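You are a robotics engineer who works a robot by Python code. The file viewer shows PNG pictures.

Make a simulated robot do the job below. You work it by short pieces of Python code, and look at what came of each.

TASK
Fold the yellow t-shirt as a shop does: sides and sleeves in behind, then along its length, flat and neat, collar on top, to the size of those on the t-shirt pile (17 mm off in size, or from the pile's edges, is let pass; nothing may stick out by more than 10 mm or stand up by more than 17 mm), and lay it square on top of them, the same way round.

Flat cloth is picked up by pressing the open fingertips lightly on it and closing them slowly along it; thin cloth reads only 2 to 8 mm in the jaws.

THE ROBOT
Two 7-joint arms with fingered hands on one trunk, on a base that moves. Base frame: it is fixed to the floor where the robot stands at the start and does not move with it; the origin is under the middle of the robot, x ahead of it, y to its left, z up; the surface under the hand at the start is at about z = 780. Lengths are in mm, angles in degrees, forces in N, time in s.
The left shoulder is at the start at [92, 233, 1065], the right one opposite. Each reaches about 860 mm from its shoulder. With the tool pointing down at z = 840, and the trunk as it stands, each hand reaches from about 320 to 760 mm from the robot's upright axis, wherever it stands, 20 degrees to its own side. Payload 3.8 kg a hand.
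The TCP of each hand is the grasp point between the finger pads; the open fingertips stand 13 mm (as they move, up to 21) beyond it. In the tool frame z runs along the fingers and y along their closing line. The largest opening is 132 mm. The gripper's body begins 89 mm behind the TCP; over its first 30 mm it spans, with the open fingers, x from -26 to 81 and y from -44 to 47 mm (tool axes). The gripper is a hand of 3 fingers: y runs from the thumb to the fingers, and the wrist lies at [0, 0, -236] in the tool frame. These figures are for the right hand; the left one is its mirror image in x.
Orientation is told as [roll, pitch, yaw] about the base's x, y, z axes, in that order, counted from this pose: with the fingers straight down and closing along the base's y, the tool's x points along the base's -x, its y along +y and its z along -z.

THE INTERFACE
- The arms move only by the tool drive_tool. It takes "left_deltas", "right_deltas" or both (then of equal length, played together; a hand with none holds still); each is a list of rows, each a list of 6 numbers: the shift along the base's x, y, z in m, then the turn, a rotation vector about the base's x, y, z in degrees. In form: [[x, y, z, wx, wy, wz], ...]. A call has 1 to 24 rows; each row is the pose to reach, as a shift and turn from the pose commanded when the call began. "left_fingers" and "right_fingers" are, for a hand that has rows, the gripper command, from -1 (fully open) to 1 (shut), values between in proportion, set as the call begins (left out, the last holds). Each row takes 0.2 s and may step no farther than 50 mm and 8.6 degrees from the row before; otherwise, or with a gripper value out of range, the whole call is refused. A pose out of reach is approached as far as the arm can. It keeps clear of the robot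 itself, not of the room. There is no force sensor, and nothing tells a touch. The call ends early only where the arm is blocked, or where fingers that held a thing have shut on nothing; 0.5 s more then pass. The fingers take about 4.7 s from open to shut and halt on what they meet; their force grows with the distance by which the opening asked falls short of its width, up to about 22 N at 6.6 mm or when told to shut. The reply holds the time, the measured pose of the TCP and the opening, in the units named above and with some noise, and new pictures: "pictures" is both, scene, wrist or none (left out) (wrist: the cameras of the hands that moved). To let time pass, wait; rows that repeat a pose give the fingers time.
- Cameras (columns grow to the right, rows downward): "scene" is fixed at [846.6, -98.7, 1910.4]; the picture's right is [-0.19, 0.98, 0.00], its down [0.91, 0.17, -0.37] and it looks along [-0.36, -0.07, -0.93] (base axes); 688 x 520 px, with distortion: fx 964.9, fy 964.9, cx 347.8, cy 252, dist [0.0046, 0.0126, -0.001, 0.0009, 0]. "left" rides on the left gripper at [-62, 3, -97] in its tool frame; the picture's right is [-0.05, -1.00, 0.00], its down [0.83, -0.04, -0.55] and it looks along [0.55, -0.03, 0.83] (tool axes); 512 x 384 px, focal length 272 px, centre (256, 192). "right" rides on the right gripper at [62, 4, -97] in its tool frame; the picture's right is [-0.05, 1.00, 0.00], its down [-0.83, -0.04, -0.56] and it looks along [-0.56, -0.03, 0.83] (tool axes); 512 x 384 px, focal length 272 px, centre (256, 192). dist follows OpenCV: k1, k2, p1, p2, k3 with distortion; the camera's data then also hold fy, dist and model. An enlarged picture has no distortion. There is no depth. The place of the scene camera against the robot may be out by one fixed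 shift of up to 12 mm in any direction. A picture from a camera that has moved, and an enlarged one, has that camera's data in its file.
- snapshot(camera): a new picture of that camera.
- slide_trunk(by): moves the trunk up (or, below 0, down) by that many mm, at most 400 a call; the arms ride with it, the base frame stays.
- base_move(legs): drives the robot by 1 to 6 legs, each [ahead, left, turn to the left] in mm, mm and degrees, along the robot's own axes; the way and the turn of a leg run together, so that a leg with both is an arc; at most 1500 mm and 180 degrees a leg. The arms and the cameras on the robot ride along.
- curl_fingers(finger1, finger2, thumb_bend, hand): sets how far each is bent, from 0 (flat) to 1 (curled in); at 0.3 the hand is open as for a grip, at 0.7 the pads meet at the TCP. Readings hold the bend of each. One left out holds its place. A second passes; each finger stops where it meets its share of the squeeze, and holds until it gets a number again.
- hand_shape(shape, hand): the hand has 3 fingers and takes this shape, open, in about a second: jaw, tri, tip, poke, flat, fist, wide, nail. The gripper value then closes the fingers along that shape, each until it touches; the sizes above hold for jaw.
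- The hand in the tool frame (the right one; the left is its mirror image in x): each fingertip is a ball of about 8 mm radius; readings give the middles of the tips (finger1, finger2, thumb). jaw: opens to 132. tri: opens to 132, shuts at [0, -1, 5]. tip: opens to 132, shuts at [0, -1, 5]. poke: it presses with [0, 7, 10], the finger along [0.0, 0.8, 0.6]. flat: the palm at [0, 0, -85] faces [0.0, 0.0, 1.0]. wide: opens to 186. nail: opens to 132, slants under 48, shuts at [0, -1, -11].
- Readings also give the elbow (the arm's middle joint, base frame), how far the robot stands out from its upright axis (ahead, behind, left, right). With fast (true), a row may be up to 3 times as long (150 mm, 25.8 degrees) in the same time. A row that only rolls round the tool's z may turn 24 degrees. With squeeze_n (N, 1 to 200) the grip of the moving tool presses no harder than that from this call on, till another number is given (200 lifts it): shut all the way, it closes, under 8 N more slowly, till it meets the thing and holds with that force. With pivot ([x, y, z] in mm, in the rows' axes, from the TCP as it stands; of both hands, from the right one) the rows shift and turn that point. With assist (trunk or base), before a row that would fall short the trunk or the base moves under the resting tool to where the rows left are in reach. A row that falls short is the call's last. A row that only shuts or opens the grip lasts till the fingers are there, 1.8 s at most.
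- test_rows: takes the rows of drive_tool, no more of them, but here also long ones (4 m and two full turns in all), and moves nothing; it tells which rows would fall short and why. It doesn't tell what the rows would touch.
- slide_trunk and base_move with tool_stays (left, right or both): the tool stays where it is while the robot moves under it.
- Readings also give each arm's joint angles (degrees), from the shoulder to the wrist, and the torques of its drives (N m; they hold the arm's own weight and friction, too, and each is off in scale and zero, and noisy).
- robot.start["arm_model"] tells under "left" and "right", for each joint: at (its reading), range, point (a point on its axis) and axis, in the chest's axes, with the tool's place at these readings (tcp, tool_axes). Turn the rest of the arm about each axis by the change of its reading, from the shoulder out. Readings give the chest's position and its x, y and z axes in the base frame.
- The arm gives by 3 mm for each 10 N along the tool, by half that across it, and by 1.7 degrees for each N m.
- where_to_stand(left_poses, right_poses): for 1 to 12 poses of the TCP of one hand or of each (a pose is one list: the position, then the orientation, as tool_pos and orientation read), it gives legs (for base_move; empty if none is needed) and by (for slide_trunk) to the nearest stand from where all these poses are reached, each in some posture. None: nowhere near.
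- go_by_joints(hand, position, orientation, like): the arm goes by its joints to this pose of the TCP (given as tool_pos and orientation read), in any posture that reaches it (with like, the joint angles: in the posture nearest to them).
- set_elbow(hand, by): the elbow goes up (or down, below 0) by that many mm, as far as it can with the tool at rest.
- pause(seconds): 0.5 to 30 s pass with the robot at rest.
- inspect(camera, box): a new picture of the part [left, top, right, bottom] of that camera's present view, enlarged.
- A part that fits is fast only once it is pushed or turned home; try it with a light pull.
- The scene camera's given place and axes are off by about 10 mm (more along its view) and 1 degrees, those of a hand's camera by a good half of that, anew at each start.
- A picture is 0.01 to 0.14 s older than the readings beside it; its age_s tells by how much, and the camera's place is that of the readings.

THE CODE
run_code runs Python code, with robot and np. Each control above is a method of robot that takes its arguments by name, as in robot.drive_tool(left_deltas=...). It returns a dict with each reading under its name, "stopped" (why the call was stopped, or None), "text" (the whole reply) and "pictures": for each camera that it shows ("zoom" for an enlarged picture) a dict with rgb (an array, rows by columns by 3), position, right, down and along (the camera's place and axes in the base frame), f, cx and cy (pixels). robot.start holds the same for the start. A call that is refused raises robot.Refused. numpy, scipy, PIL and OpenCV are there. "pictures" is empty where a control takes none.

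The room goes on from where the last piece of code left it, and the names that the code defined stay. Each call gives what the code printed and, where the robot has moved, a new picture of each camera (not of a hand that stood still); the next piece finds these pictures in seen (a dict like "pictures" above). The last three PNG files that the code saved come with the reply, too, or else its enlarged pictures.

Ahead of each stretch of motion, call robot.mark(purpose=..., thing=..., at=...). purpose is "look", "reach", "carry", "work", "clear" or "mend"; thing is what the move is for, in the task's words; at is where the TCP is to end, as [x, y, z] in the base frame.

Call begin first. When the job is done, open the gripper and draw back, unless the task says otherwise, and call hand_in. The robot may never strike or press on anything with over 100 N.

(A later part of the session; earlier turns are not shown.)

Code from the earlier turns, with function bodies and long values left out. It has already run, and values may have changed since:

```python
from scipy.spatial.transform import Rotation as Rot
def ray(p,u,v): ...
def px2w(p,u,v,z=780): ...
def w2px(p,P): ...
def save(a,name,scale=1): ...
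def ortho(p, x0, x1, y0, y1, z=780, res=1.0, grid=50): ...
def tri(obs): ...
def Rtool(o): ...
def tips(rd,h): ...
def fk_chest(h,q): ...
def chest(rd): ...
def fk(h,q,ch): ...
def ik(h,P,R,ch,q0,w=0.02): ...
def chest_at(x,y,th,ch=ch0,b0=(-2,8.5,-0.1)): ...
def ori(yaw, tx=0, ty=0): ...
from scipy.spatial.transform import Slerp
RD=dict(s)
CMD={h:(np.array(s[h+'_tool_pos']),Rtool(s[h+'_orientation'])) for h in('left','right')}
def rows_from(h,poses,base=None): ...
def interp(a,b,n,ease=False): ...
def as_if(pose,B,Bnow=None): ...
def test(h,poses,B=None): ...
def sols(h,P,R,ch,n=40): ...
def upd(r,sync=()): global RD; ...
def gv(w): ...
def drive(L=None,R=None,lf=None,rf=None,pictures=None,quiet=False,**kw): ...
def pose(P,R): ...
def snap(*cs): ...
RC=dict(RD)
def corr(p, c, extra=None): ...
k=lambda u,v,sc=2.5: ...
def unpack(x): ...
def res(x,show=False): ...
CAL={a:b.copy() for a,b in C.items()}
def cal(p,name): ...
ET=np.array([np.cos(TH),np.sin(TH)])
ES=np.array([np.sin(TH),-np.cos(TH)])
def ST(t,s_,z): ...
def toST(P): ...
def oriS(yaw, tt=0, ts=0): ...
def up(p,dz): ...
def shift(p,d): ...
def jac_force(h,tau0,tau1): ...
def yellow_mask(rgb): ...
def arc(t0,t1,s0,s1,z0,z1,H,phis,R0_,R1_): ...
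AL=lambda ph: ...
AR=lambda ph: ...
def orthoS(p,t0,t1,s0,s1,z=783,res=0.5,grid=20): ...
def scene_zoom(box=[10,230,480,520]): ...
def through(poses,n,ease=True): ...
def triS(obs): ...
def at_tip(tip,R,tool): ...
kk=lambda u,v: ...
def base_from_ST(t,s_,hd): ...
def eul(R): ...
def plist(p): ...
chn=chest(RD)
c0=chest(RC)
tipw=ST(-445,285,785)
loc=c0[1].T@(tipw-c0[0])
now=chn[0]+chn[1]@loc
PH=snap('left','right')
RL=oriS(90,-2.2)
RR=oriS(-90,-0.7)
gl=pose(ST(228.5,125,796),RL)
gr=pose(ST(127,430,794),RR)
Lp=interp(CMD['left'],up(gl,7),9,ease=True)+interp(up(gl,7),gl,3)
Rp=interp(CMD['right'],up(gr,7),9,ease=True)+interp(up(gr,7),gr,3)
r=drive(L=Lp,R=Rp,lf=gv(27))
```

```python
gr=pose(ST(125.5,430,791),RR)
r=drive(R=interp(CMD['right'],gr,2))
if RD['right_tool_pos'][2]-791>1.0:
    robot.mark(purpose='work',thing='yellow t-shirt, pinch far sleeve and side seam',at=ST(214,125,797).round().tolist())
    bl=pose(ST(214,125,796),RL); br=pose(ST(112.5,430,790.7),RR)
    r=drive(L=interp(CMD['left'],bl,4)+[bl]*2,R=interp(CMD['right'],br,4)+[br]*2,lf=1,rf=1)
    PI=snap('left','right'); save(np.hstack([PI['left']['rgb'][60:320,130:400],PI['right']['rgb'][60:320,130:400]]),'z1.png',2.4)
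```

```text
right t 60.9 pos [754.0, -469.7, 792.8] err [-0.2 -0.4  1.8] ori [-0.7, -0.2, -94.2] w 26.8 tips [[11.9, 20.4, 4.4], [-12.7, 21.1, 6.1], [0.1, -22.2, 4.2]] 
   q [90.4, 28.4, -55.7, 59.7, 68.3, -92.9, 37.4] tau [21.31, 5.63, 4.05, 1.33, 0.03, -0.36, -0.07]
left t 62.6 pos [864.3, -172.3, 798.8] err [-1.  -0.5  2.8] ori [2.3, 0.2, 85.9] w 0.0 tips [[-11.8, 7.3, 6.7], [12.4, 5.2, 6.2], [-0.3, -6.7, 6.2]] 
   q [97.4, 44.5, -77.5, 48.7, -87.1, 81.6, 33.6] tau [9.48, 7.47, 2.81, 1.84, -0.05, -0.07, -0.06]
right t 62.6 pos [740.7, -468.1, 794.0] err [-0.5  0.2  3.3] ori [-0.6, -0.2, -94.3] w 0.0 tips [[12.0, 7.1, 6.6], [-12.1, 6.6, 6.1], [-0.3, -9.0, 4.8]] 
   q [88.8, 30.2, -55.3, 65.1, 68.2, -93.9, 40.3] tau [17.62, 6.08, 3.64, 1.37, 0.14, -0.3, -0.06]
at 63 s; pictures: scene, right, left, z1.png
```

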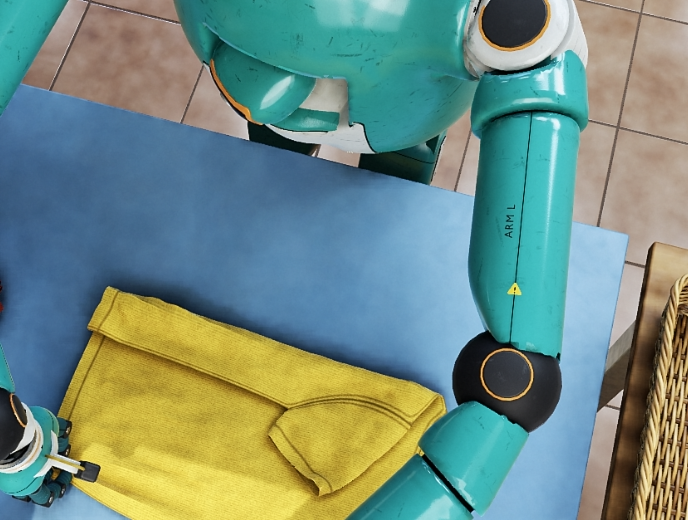

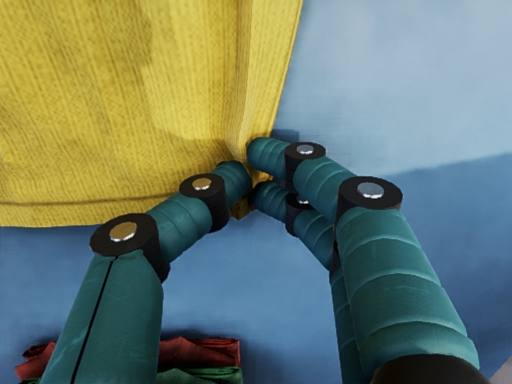

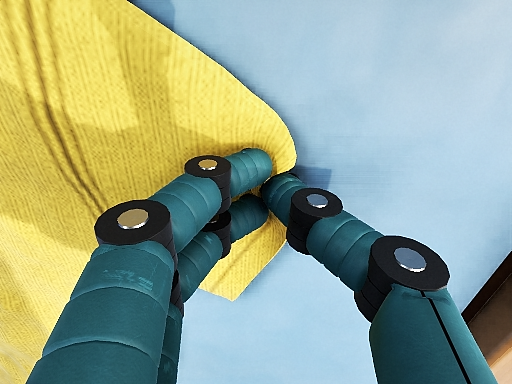

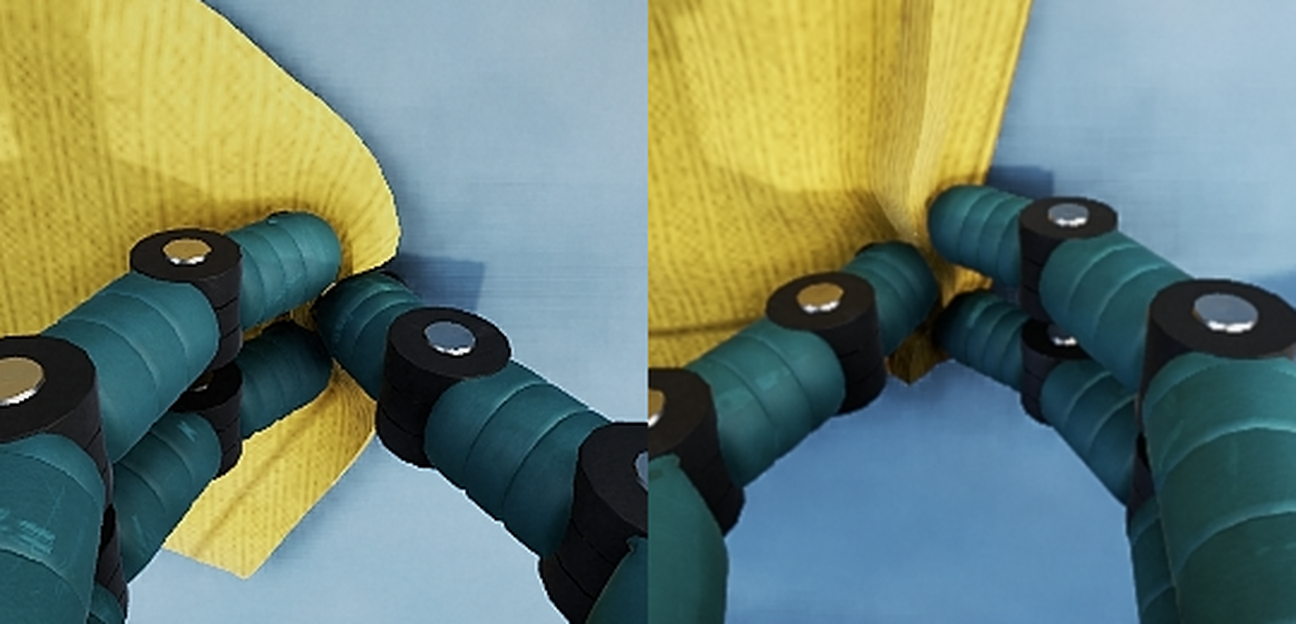

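```python
a=robot.inspect(camera='left',box=[205,125,335,245])['pictures']['zoom']['rgb']; b=robot.inspect(camera='right',box=[185,115,315,235])['pictures']['zoom']['rgb']
save(np.hstack([a,b]),'z1.png',1.4)
```

```text
at 63 s; pictures: z1.png
```

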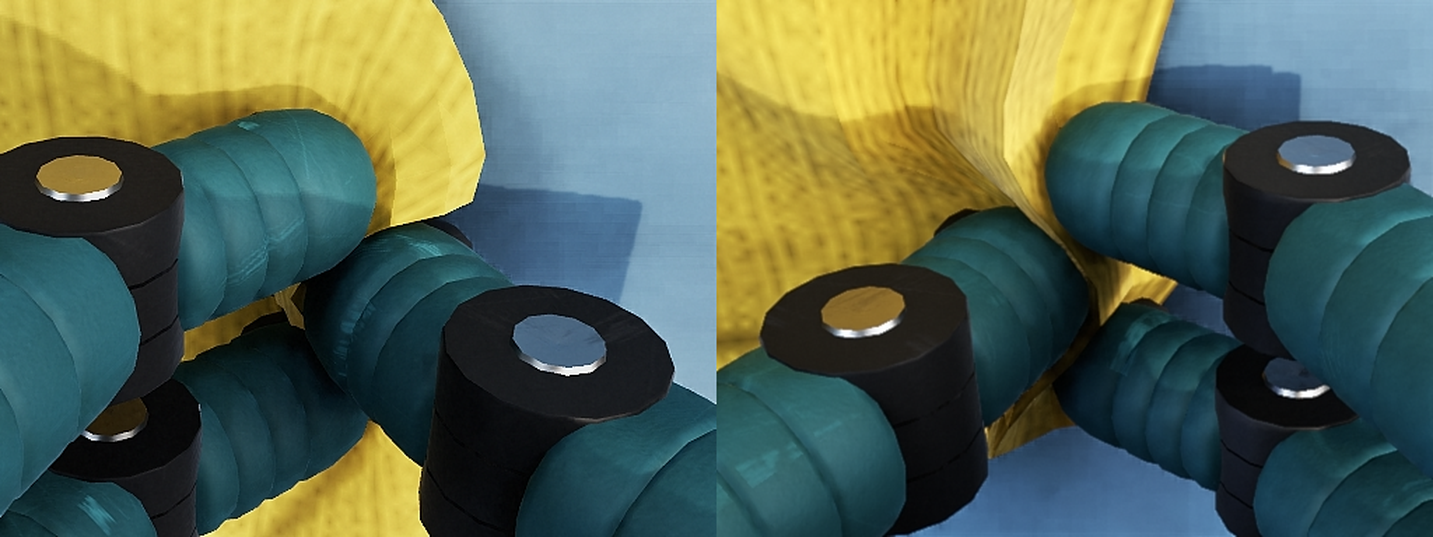

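```python
CMD0=dict(CMD)
def arc2(t0,t1,s0,s1,z0,z1,H,phis,R0_,R1_,rnd=0.7):
    sl=Slerp([0,1],Rot.from_matrix([R0_,R1_])); out=[]
    for ph in phis:
        u=(1-np.cos(np.radians(ph)))/2; sn=np.sin(np.radians(ph))
        out.append(pose(ST(t0+(t1-t0)*u,s0+(s1-s0)*u,z0+(z1-z0)*u+H*(rnd*sn+(1-rnd)*(1-abs(1-2*u)))),sl(ph/180).as_matrix()))
    return out
AL=lambda ph: arc2(214,2,125,120,798.5,814,100,ph,CMD0['left'][1],oriS(90,22))
AR=lambda ph: arc2(112.5,43,430,428,794,812,32,ph,CMD0['right'][1],oriS(-90,25),rnd=1)
robot.mark(purpose='work',thing='yellow t-shirt, fold far side in',at=ST(2,120,814).round().tolist())
ph=np.array([6,14,24,35])
r=drive(L=AL(ph),R=AR(ph))
```

```text
left t 64.7 pos [845.7, -169.7, 846.2] err [-0.5  0.2  0.7] ori [-2.4, 0.1, 85.6] w 0.0 tips [[-11.5, 5.7, 5.5], [12.1, 3.9, 5.3], [0.2, -5.7, 4.5]] 
   q [99.5, 54.7, -76.8, 68.8, -89.2, 81.3, 44.5] tau [11.13, 9.02, 4.91, 2.12, -0.11, -0.03, 0.0]
right t 64.7 pos [734.5, -467.9, 814.6] err [-0.5 -0.2  0.6] ori [4.5, -0.1, -94.3] w 0.0 tips [[10.6, 5.7, 6.7], [-12.7, 5.0, 5.1], [0.0, -6.8, 3.9]] 
   q [87.3, 34.5, -54.1, 76.5, 66.1, -93.8, 46.1] tau [21.62, 6.32, 5.37, 1.84, 0.05, -0.1, -0.09]
at 65 s; pictures: scene, right, left
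```

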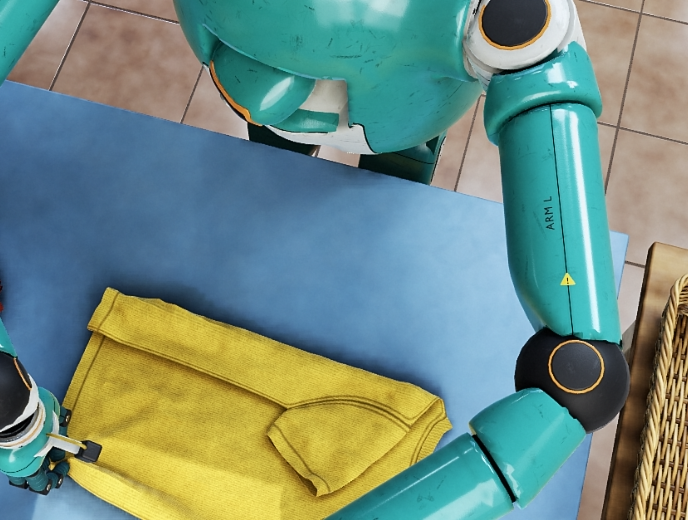

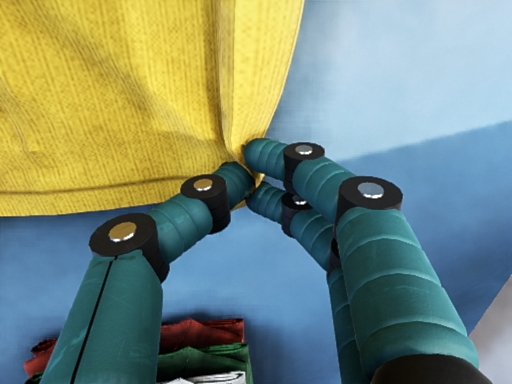

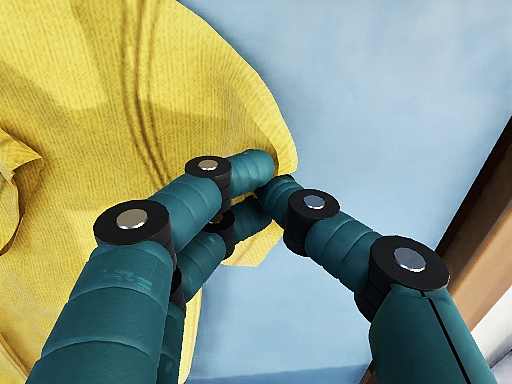

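```python
AL=lambda ph: arc2(214,2,125,122,798.5,816,100,ph,CMD0['left'][1],oriS(90,32))
AR=lambda ph: arc2(112.5,43,430,430,794,813,32,ph,CMD0['right'][1],oriS(-90,30),rnd=1)
ph=np.linspace(35,130,11)[1:]
print(test('left',AL(np.linspace(45,180,12))).split('\n')[0],test('right',AR(np.linspace(45,180,12))).split('\n')[0])
r=drive(L=AL(ph),R=AR(ph))
Zs=scene_zoom(); save(Zs['rgb'],'z1.png',1.8)
```

```text
every row is in reach every row is in reach
left t 67.4 pos [690.3, -156.7, 877.9] err [-1.6 -0.4  0.7] ori [-22.4, 0.3, 85.7] w 0.0 tips [[-11.5, 5.7, 5.5], [12.1, 3.9, 5.3], [-0.1, -3.9, 5.5]] 
   q [96.4, 76.9, -77.5, 130.4, -114.1, 77.6, 89.0] tau [6.82, 7.19, 5.21, 1.51, -0.24, 0.01, -0.12]
right t 67.4 pos [683.1, -463.6, 835.2] err [-1.2  0.4  1.1] ori [21.6, 0.0, -94.1] w 0.0 tips [[10.6, 5.7, 6.7], [-12.2, 4.5, 5.5], [0.0, -6.8, 3.9]] 
   q [79.4, 45.5, -55.0, 109.0, 53.1, -90.3, 64.4] tau [17.36, 7.08, 6.21, 1.38, -0.17, -0.01, 0.05]
at 67 s; pictures: scene, right, left, z1.png
```

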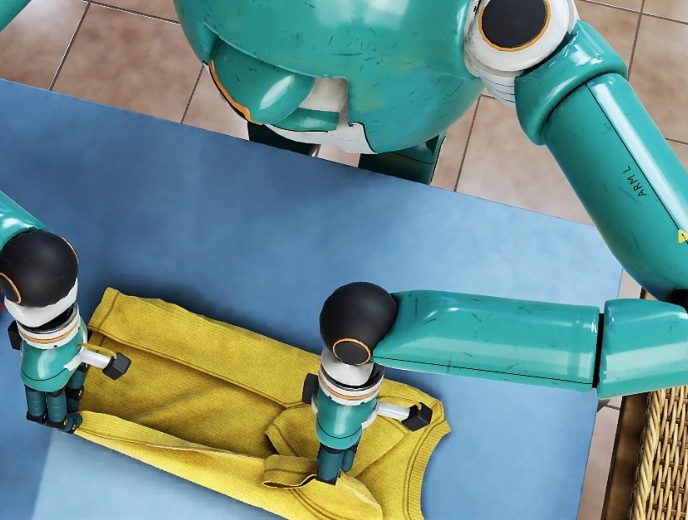

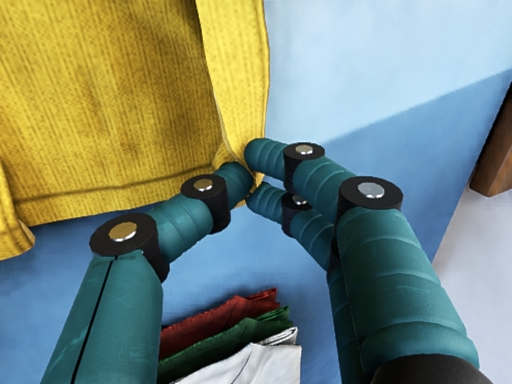

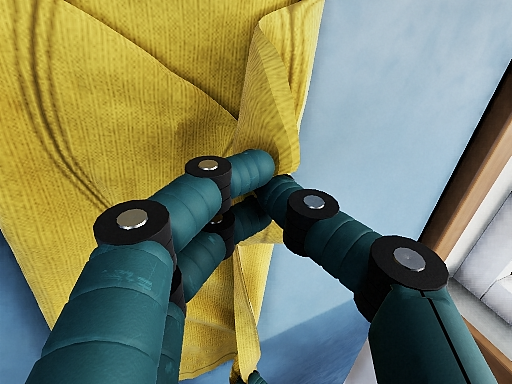

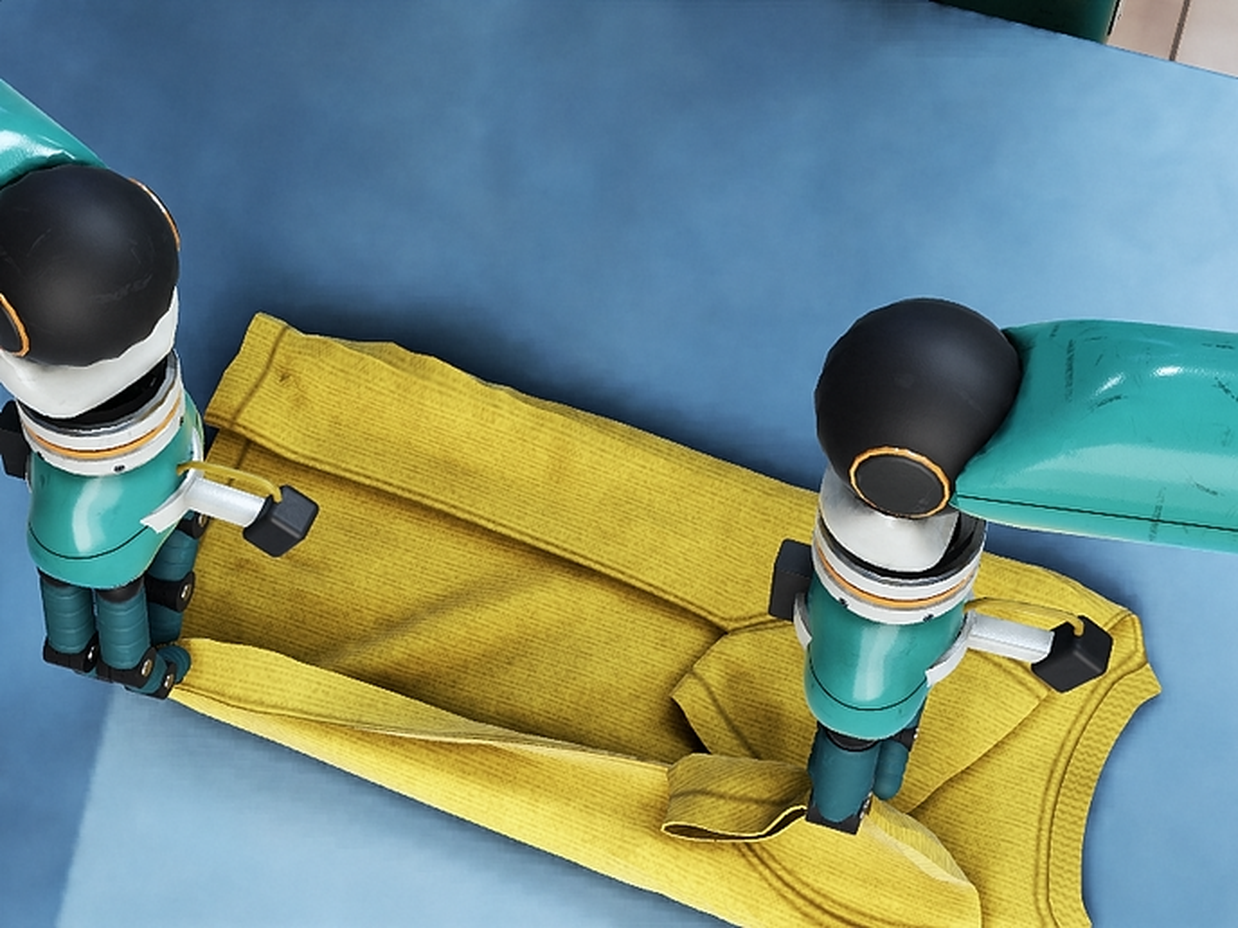

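```python
eL=pose(ST(6,126,816),oriS(90,26)); eR=pose(ST(45,431,813),oriS(-90,30))
Lp=through([CMD['left'],pose(ST(20,124,848),oriS(90,25)),eL],7); Rp=through([CMD['right'],pose(ST(49,430,826),oriS(-90,26)),eR],7)
r=drive(L=Lp,R=Rp)
Zs=scene_zoom(); save(orthoS(Zs,-140,140,-30,490,res=0.42,z=790),'o_scene.png'); save(Zs['rgb'],'z1.png',1.8)
```

```text
left t 69.5 pos [657.4, -157.2, 816.5] err [-0.4 -0.   0.5] ori [-26.0, -0.1, 85.7] w 0.0 tips [[-11.5, 5.7, 5.5], [12.1, 3.9, 5.3], [-0.1, -3.9, 5.5]] 
   q [89.2, 73.2, -83.2, 136.8, -131.7, 78.6, 100.8] tau [6.2, 7.62, 3.83, 3.03, -0.43, 0.08, -0.13]
right t 69.5 pos [673.6, -463.7, 814.1] err [-0.3  0.6  1.1] ori [29.9, 0.0, -94.3] w 0.0 tips [[10.6, 5.7, 6.7], [-12.2, 4.5, 5.5], [0.0, -6.8, 3.9]] 
   q [74.4, 47.1, -57.7, 116.5, 40.5, -87.0, 69.9] tau [15.78, 7.2, 5.81, 2.06, -0.26, 0.2, -0.07]
at 69 s; pictures: scene, right, left, o_scene.png, z1.png
```

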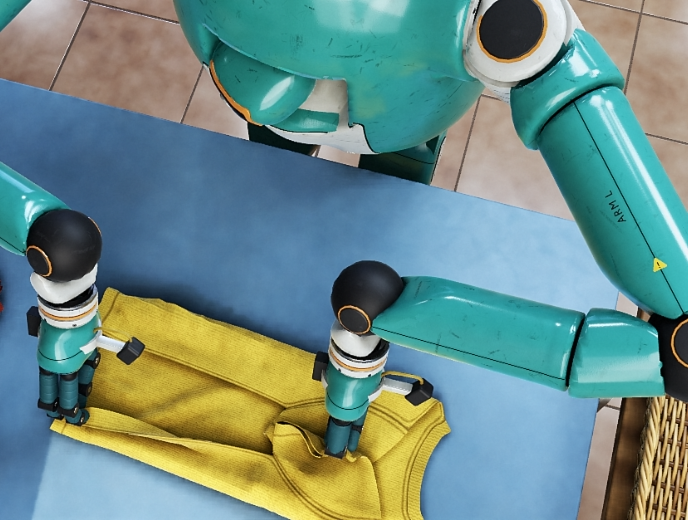

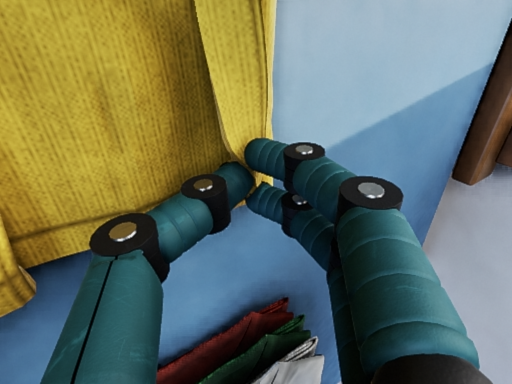

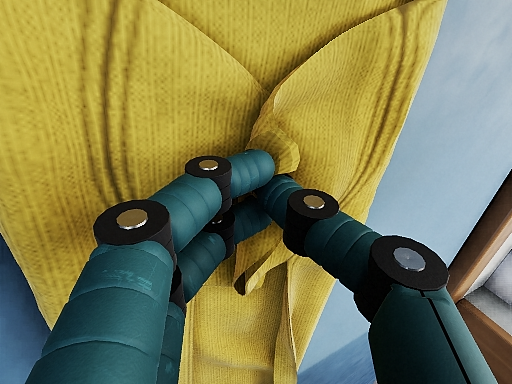

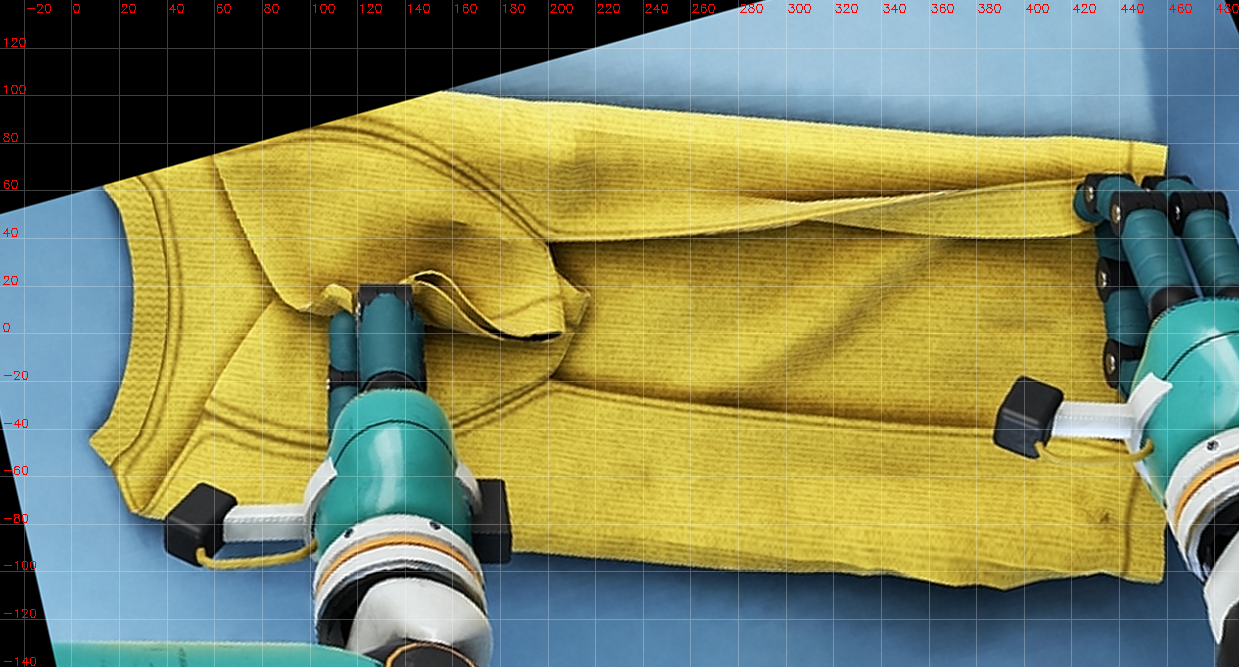

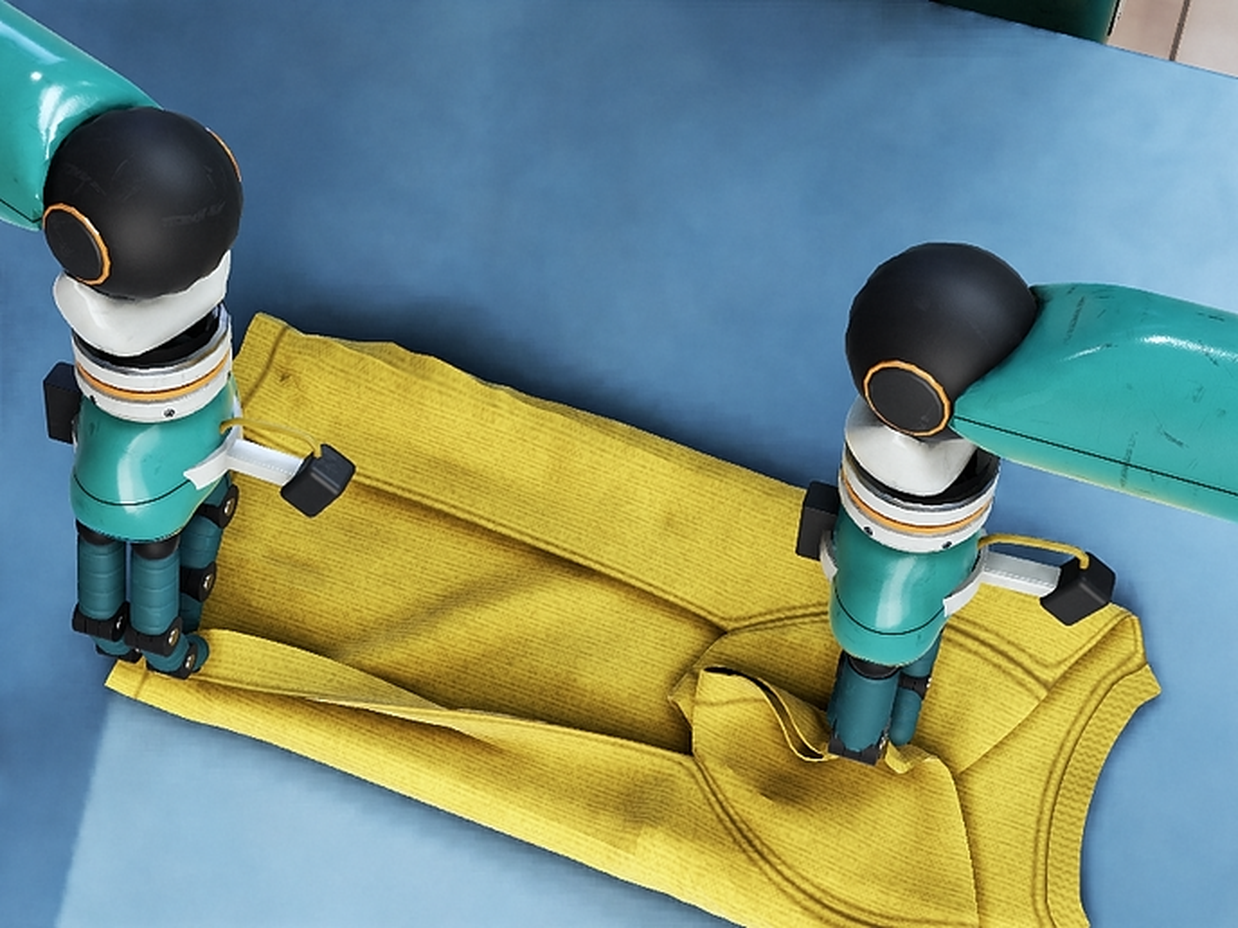

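```python
eL=pose(ST(-10,126,812),oriS(90,22)); eR=pose(ST(33,431,810),oriS(-90,30))
r=drive(L=interp(CMD['left'],eL,4,True),R=interp(CMD['right'],eR,4,True))
Zs=scene_zoom(); save(orthoS(Zs,-140,140,-30,490,res=0.42,z=790),'o_scene.png')
save(orthoS(cal(snap('left')['left'],'left'),-120,140,20,260,z=792,res=0.35),'z1.png')
```

```text
left t 70.5 pos [641.3, -156.3, 812.4] err [-0.6 -0.3  0.4] ori [-21.8, -0.1, 85.7] w 0.0 tips [[-11.5, 5.7, 5.5], [12.1, 3.9, 5.3], [-0.1, -3.9, 5.5]] 
   q [89.2, 73.2, -82.6, 137.0, -127.1, 78.4, 99.8] tau [6.8, 6.74, 4.2, 2.86, -0.18, 0.23, -0.07]
right t 70.5 pos [661.6, -463.2, 810.7] err [-0.3  0.2  0.7] ori [30.0, -0.1, -94.3] w 0.0 tips [[10.6, 5.7, 6.7], [-12.2, 4.5, 5.5], [0.0, -6.8, 3.9]] 
   q [73.2, 47.6, -57.9, 118.9, 39.5, -87.9, 71.2] tau [15.7, 7.2, 5.8, 2.22, -0.35, -0.08, -0.03]
at 71 s; pictures: scene, right, left, o_scene.png, z1.png
```

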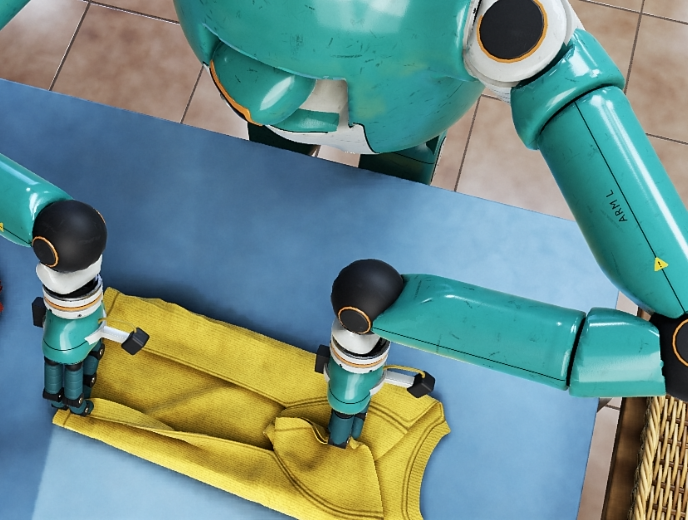

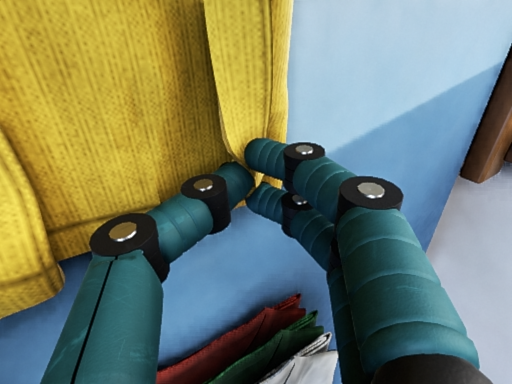

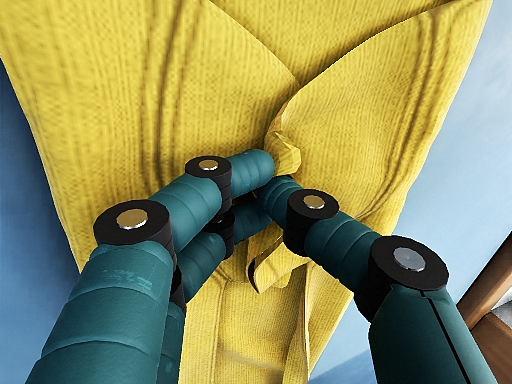

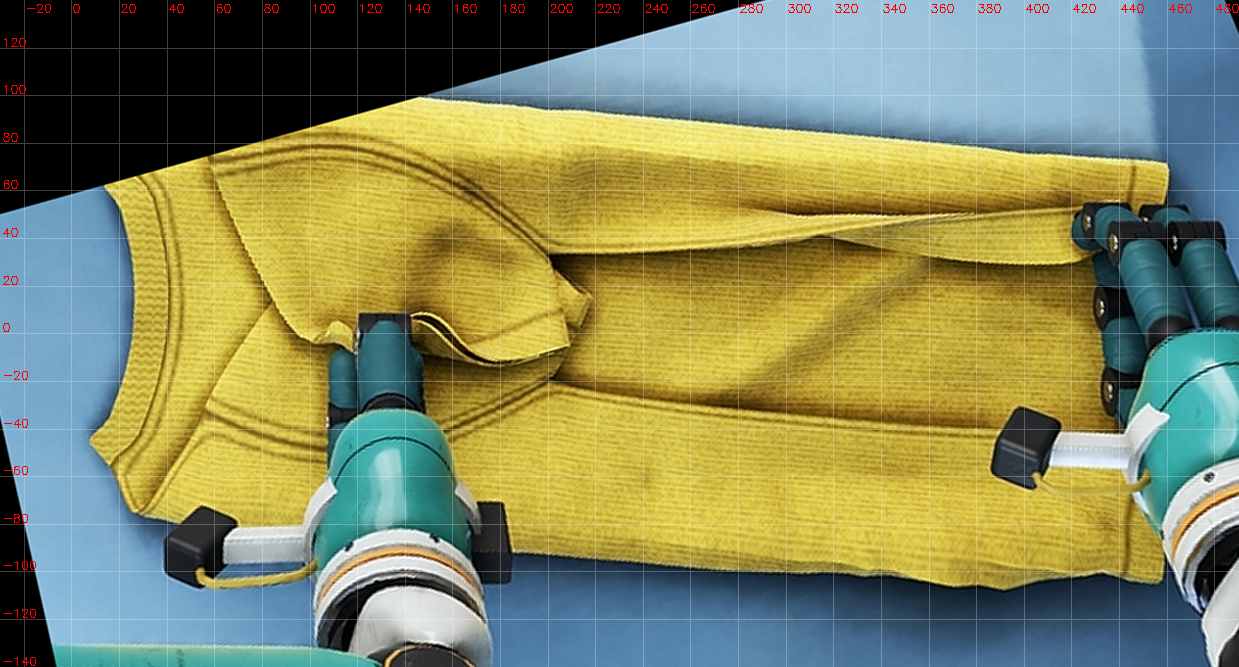

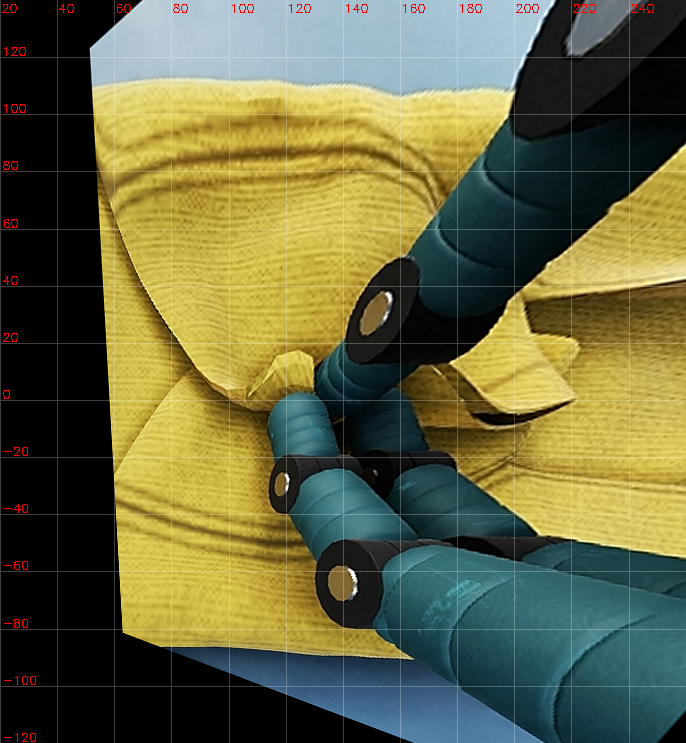

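```python
def tipS(h): return [np.r_[toST(p),p[2]].round(0) for p in tips(RD,h)]
print(tipS('left'),tipS('right'))
robot.mark(purpose='work',thing='yellow t-shirt, let the far side go and stroke it flat',at=ST(-30,128,812).round().tolist())
n=8; Lp=[];Rp=[]
for i in range(1,n+1):
    u=i/n; uo=min(1,i/6.5)
    Lp.append(at_tip(ST(-4+6*u,127,809-1*u),oriS(90,22-28*u),[0,-4-24*min(1,i/7),4.5]))
    Rp.append(at_tip(ST(40+4*u,431,808-2*u),oriS(-90,30-38*u),[0,5+20.5*uo,5.3]))
r=drive(L=Lp,R=Rp,lf=gv(40),rf=gv(35))
print(tipS('left'),tipS('right'))
Zs=scene_zoom(); save(Zs['rgb'],'z1.png',1.8)
```

```text
[array([-14., 115., 805.]), array([-12., 138., 806.]), array([ -5., 126., 809.])] [array([ 41., 420., 808.]), array([ 39., 443., 808.]), array([ 29., 431., 804.])]
left t 72.6 pos [625.7, -155.7, 816.3] err [-0.8  0.1  0.9] ori [6.2, 0.1, 85.8] w 40.8 tips [[-11.7, 27.5, 5.2], [12.2, 28.0, 4.5], [-0.1, -28.7, 3.9]] 
   q [92.9, 71.3, -79.8, 118.0, -89.1, 77.4, 75.7] tau [7.47, 6.96, 5.29, 2.37, 0.04, 0.13, 0.01]
right t 72.6 pos [648.1, -461.5, 815.9] err [-0.3  0.8  1.1] ori [-8.0, 0.2, -94.1] w 35.9 tips [[12.5, 26.2, 5.5], [-12.2, 26.0, 5.3], [-0.5, -26.9, 4.5]] 
   q [84.1, 38.2, -54.1, 87.1, 76.8, -102.7, 53.3] tau [19.76, 6.03, 5.7, 2.09, 0.19, -0.25, 0.01]
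[array([-54., 115., 814.]), array([-54., 139., 815.]), array([  2., 127., 809.])] [array([ 44., 418., 807.]), array([ 44., 442., 807.]), array([ -8., 431., 815.])]
at 73 s; pictures: scene, right, left, z1.png
```

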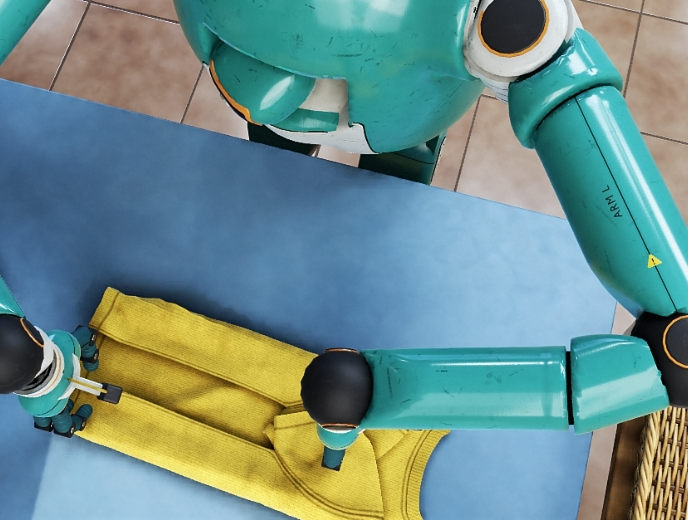

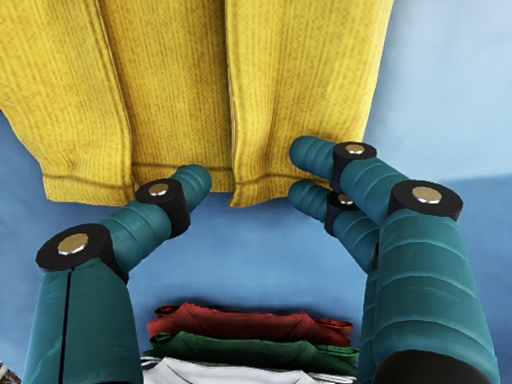

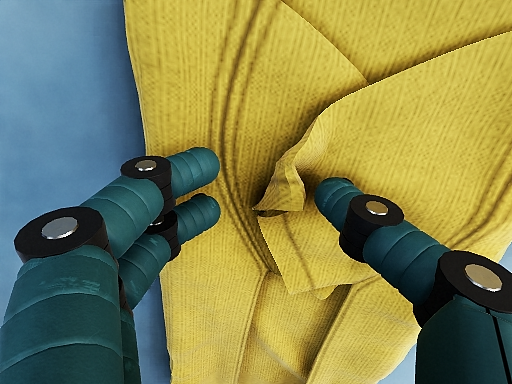

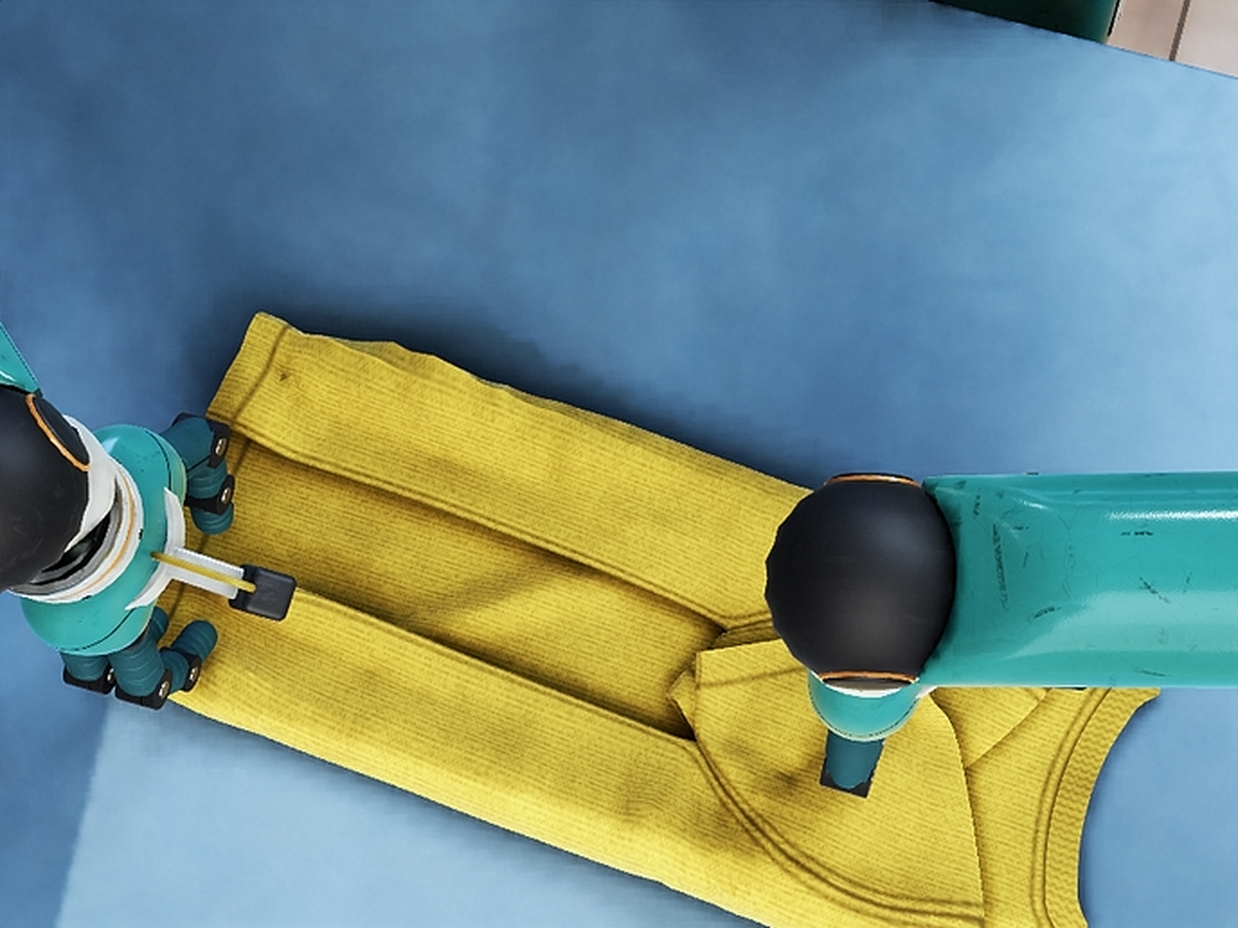

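```python
TL=[0,-28.7,3.9]; Rk=oriS(90,-8)
Lp=through([CMD['left'],at_tip(ST(-8,125,804),Rk,TL),at_tip(ST(-48,124,803),Rk,TL),at_tip(ST(-56,122,818),Rk,TL),at_tip(ST(-40,100,850),oriS(90,-2),TL)],11)
r=drive(L=Lp)
Zs=scene_zoom(); save(orthoS(Zs,-140,140,-30,490,res=0.42,z=790),'o_scene.png')
PJ=snap('left','right'); save(PJ['left']['rgb'],'left.png',2.2)
```

```text
left t 75.4 pos [585.2, -125.8, 855.5] err [-0.2 -0.1  0.6] ori [2.0, 0.2, 85.8] w 40.8 tips [[-11.7, 27.5, 5.2], [12.2, 28.0, 4.5], [-0.1, -28.7, 3.9]] 
   q [95.1, 81.8, -78.1, 133.4, -89.9, 77.5, 82.2] tau [6.35, 6.63, 4.66, 2.13, -0.02, 0.22, -0.04]
at 75 s; pictures: scene, left, o_scene.png, left.png
```

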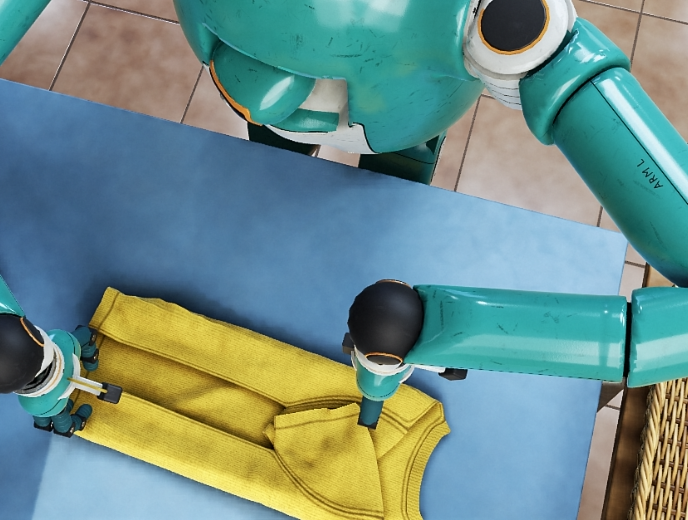

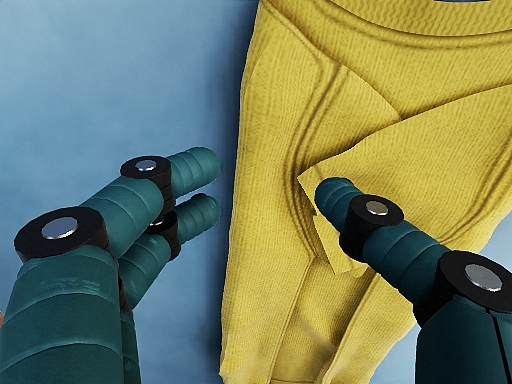

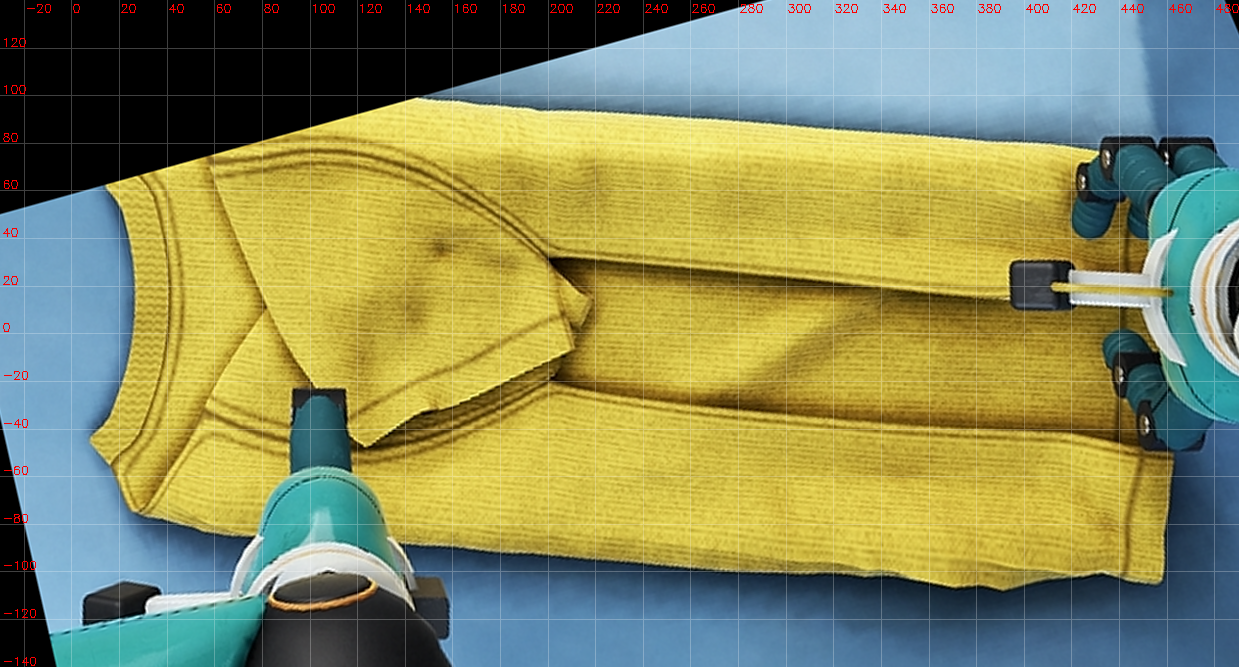

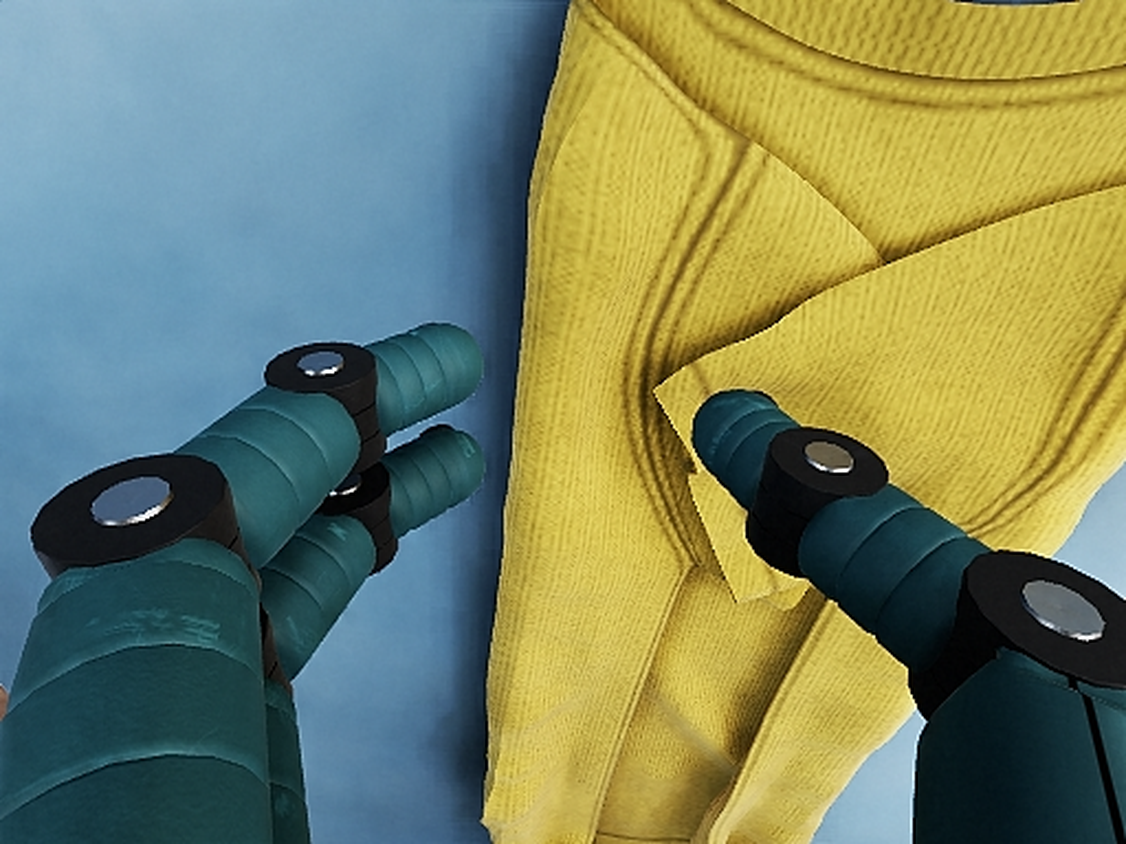

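```python
def calE(p,name,dS=(0,0,0)):
    d=np.r_[dS[0]*ET+dS[1]*ES,dS[2]]; return corr(p,CAL[name],np.r_[d,0,0,0])
Lc=calE(PJ['left'],'left',(3,0,0)); Rc=calE(PJ['right'],'right',(7,0,0))
def camS(p): return np.r_[toST(p['position']),p['position'][2]].round(1)
print(camS(Lc),camS(Rc),camS(Zs))
a=orthoS(Lc,-120,140,20,330,z=790,res=0.42); b=orthoS(Rc,-120,140,340,500,z=790,res=0.42)
save(np.hstack([a,b]),'z1.png')
```

```text
[-69.9  35.7 948.9] [ 45.  363.5 919.5] [ 201.3   69.1 1917.9]
at 75 s; pictures: z1.png
```

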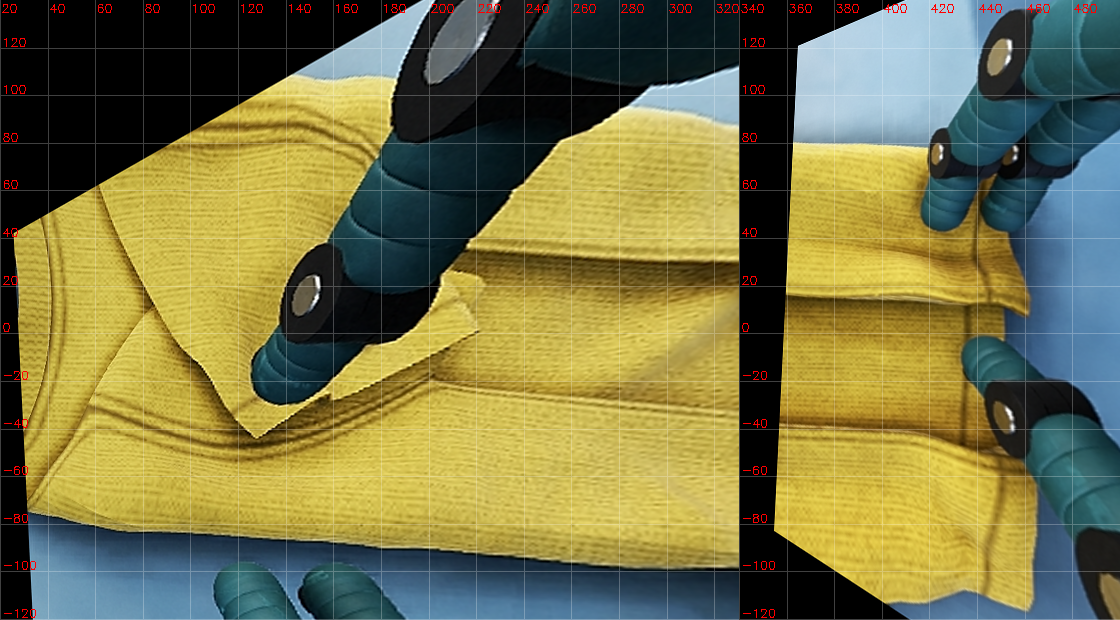

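```python
Z0=cal(robot.inspect(camera='scene',box=[30,340,230,490])['pictures']['zoom'],'scene')
TR=[0,26.1,5.4]; Rk=oriS(-90,-8)
robot.mark(purpose='work',thing='yellow t-shirt, press the far fold flat',at=at_tip(ST(60,400,790),Rk,TR)[0].round().tolist())
top=at_tip(ST(61,402,816),Rk,TR); dn=at_tip(ST(63,400,788.5),Rk,TR)
Rp=through([CMD['right'],at_tip(ST(50,420,815),Rk,TR),top],3)+interp(top,dn,5,True)
r=drive(R=Rp); PK=snap('right')
print(tipS('right'))
```

```text
right t 77.3 pos [668.9, -433.4, 799.1] err [-0.2 -0.6  1.6] ori [-7.8, 0.1, -94.1] w 35.9 tips [[12.5, 26.2, 5.5], [-12.5, 25.1, 5.2], [-0.5, -26.9, 4.5]] 
   q [88.2, 33.5, -59.6, 79.3, 77.5, -98.1, 52.5] tau [18.47, 6.36, 5.23, 2.26, 0.03, -0.02, 0.0]
[array([ 63., 388., 790.]), array([ 62., 413., 791.]), array([ 10., 401., 798.])]
at 77 s; pictures: scene, right, 165_zoom.png
```

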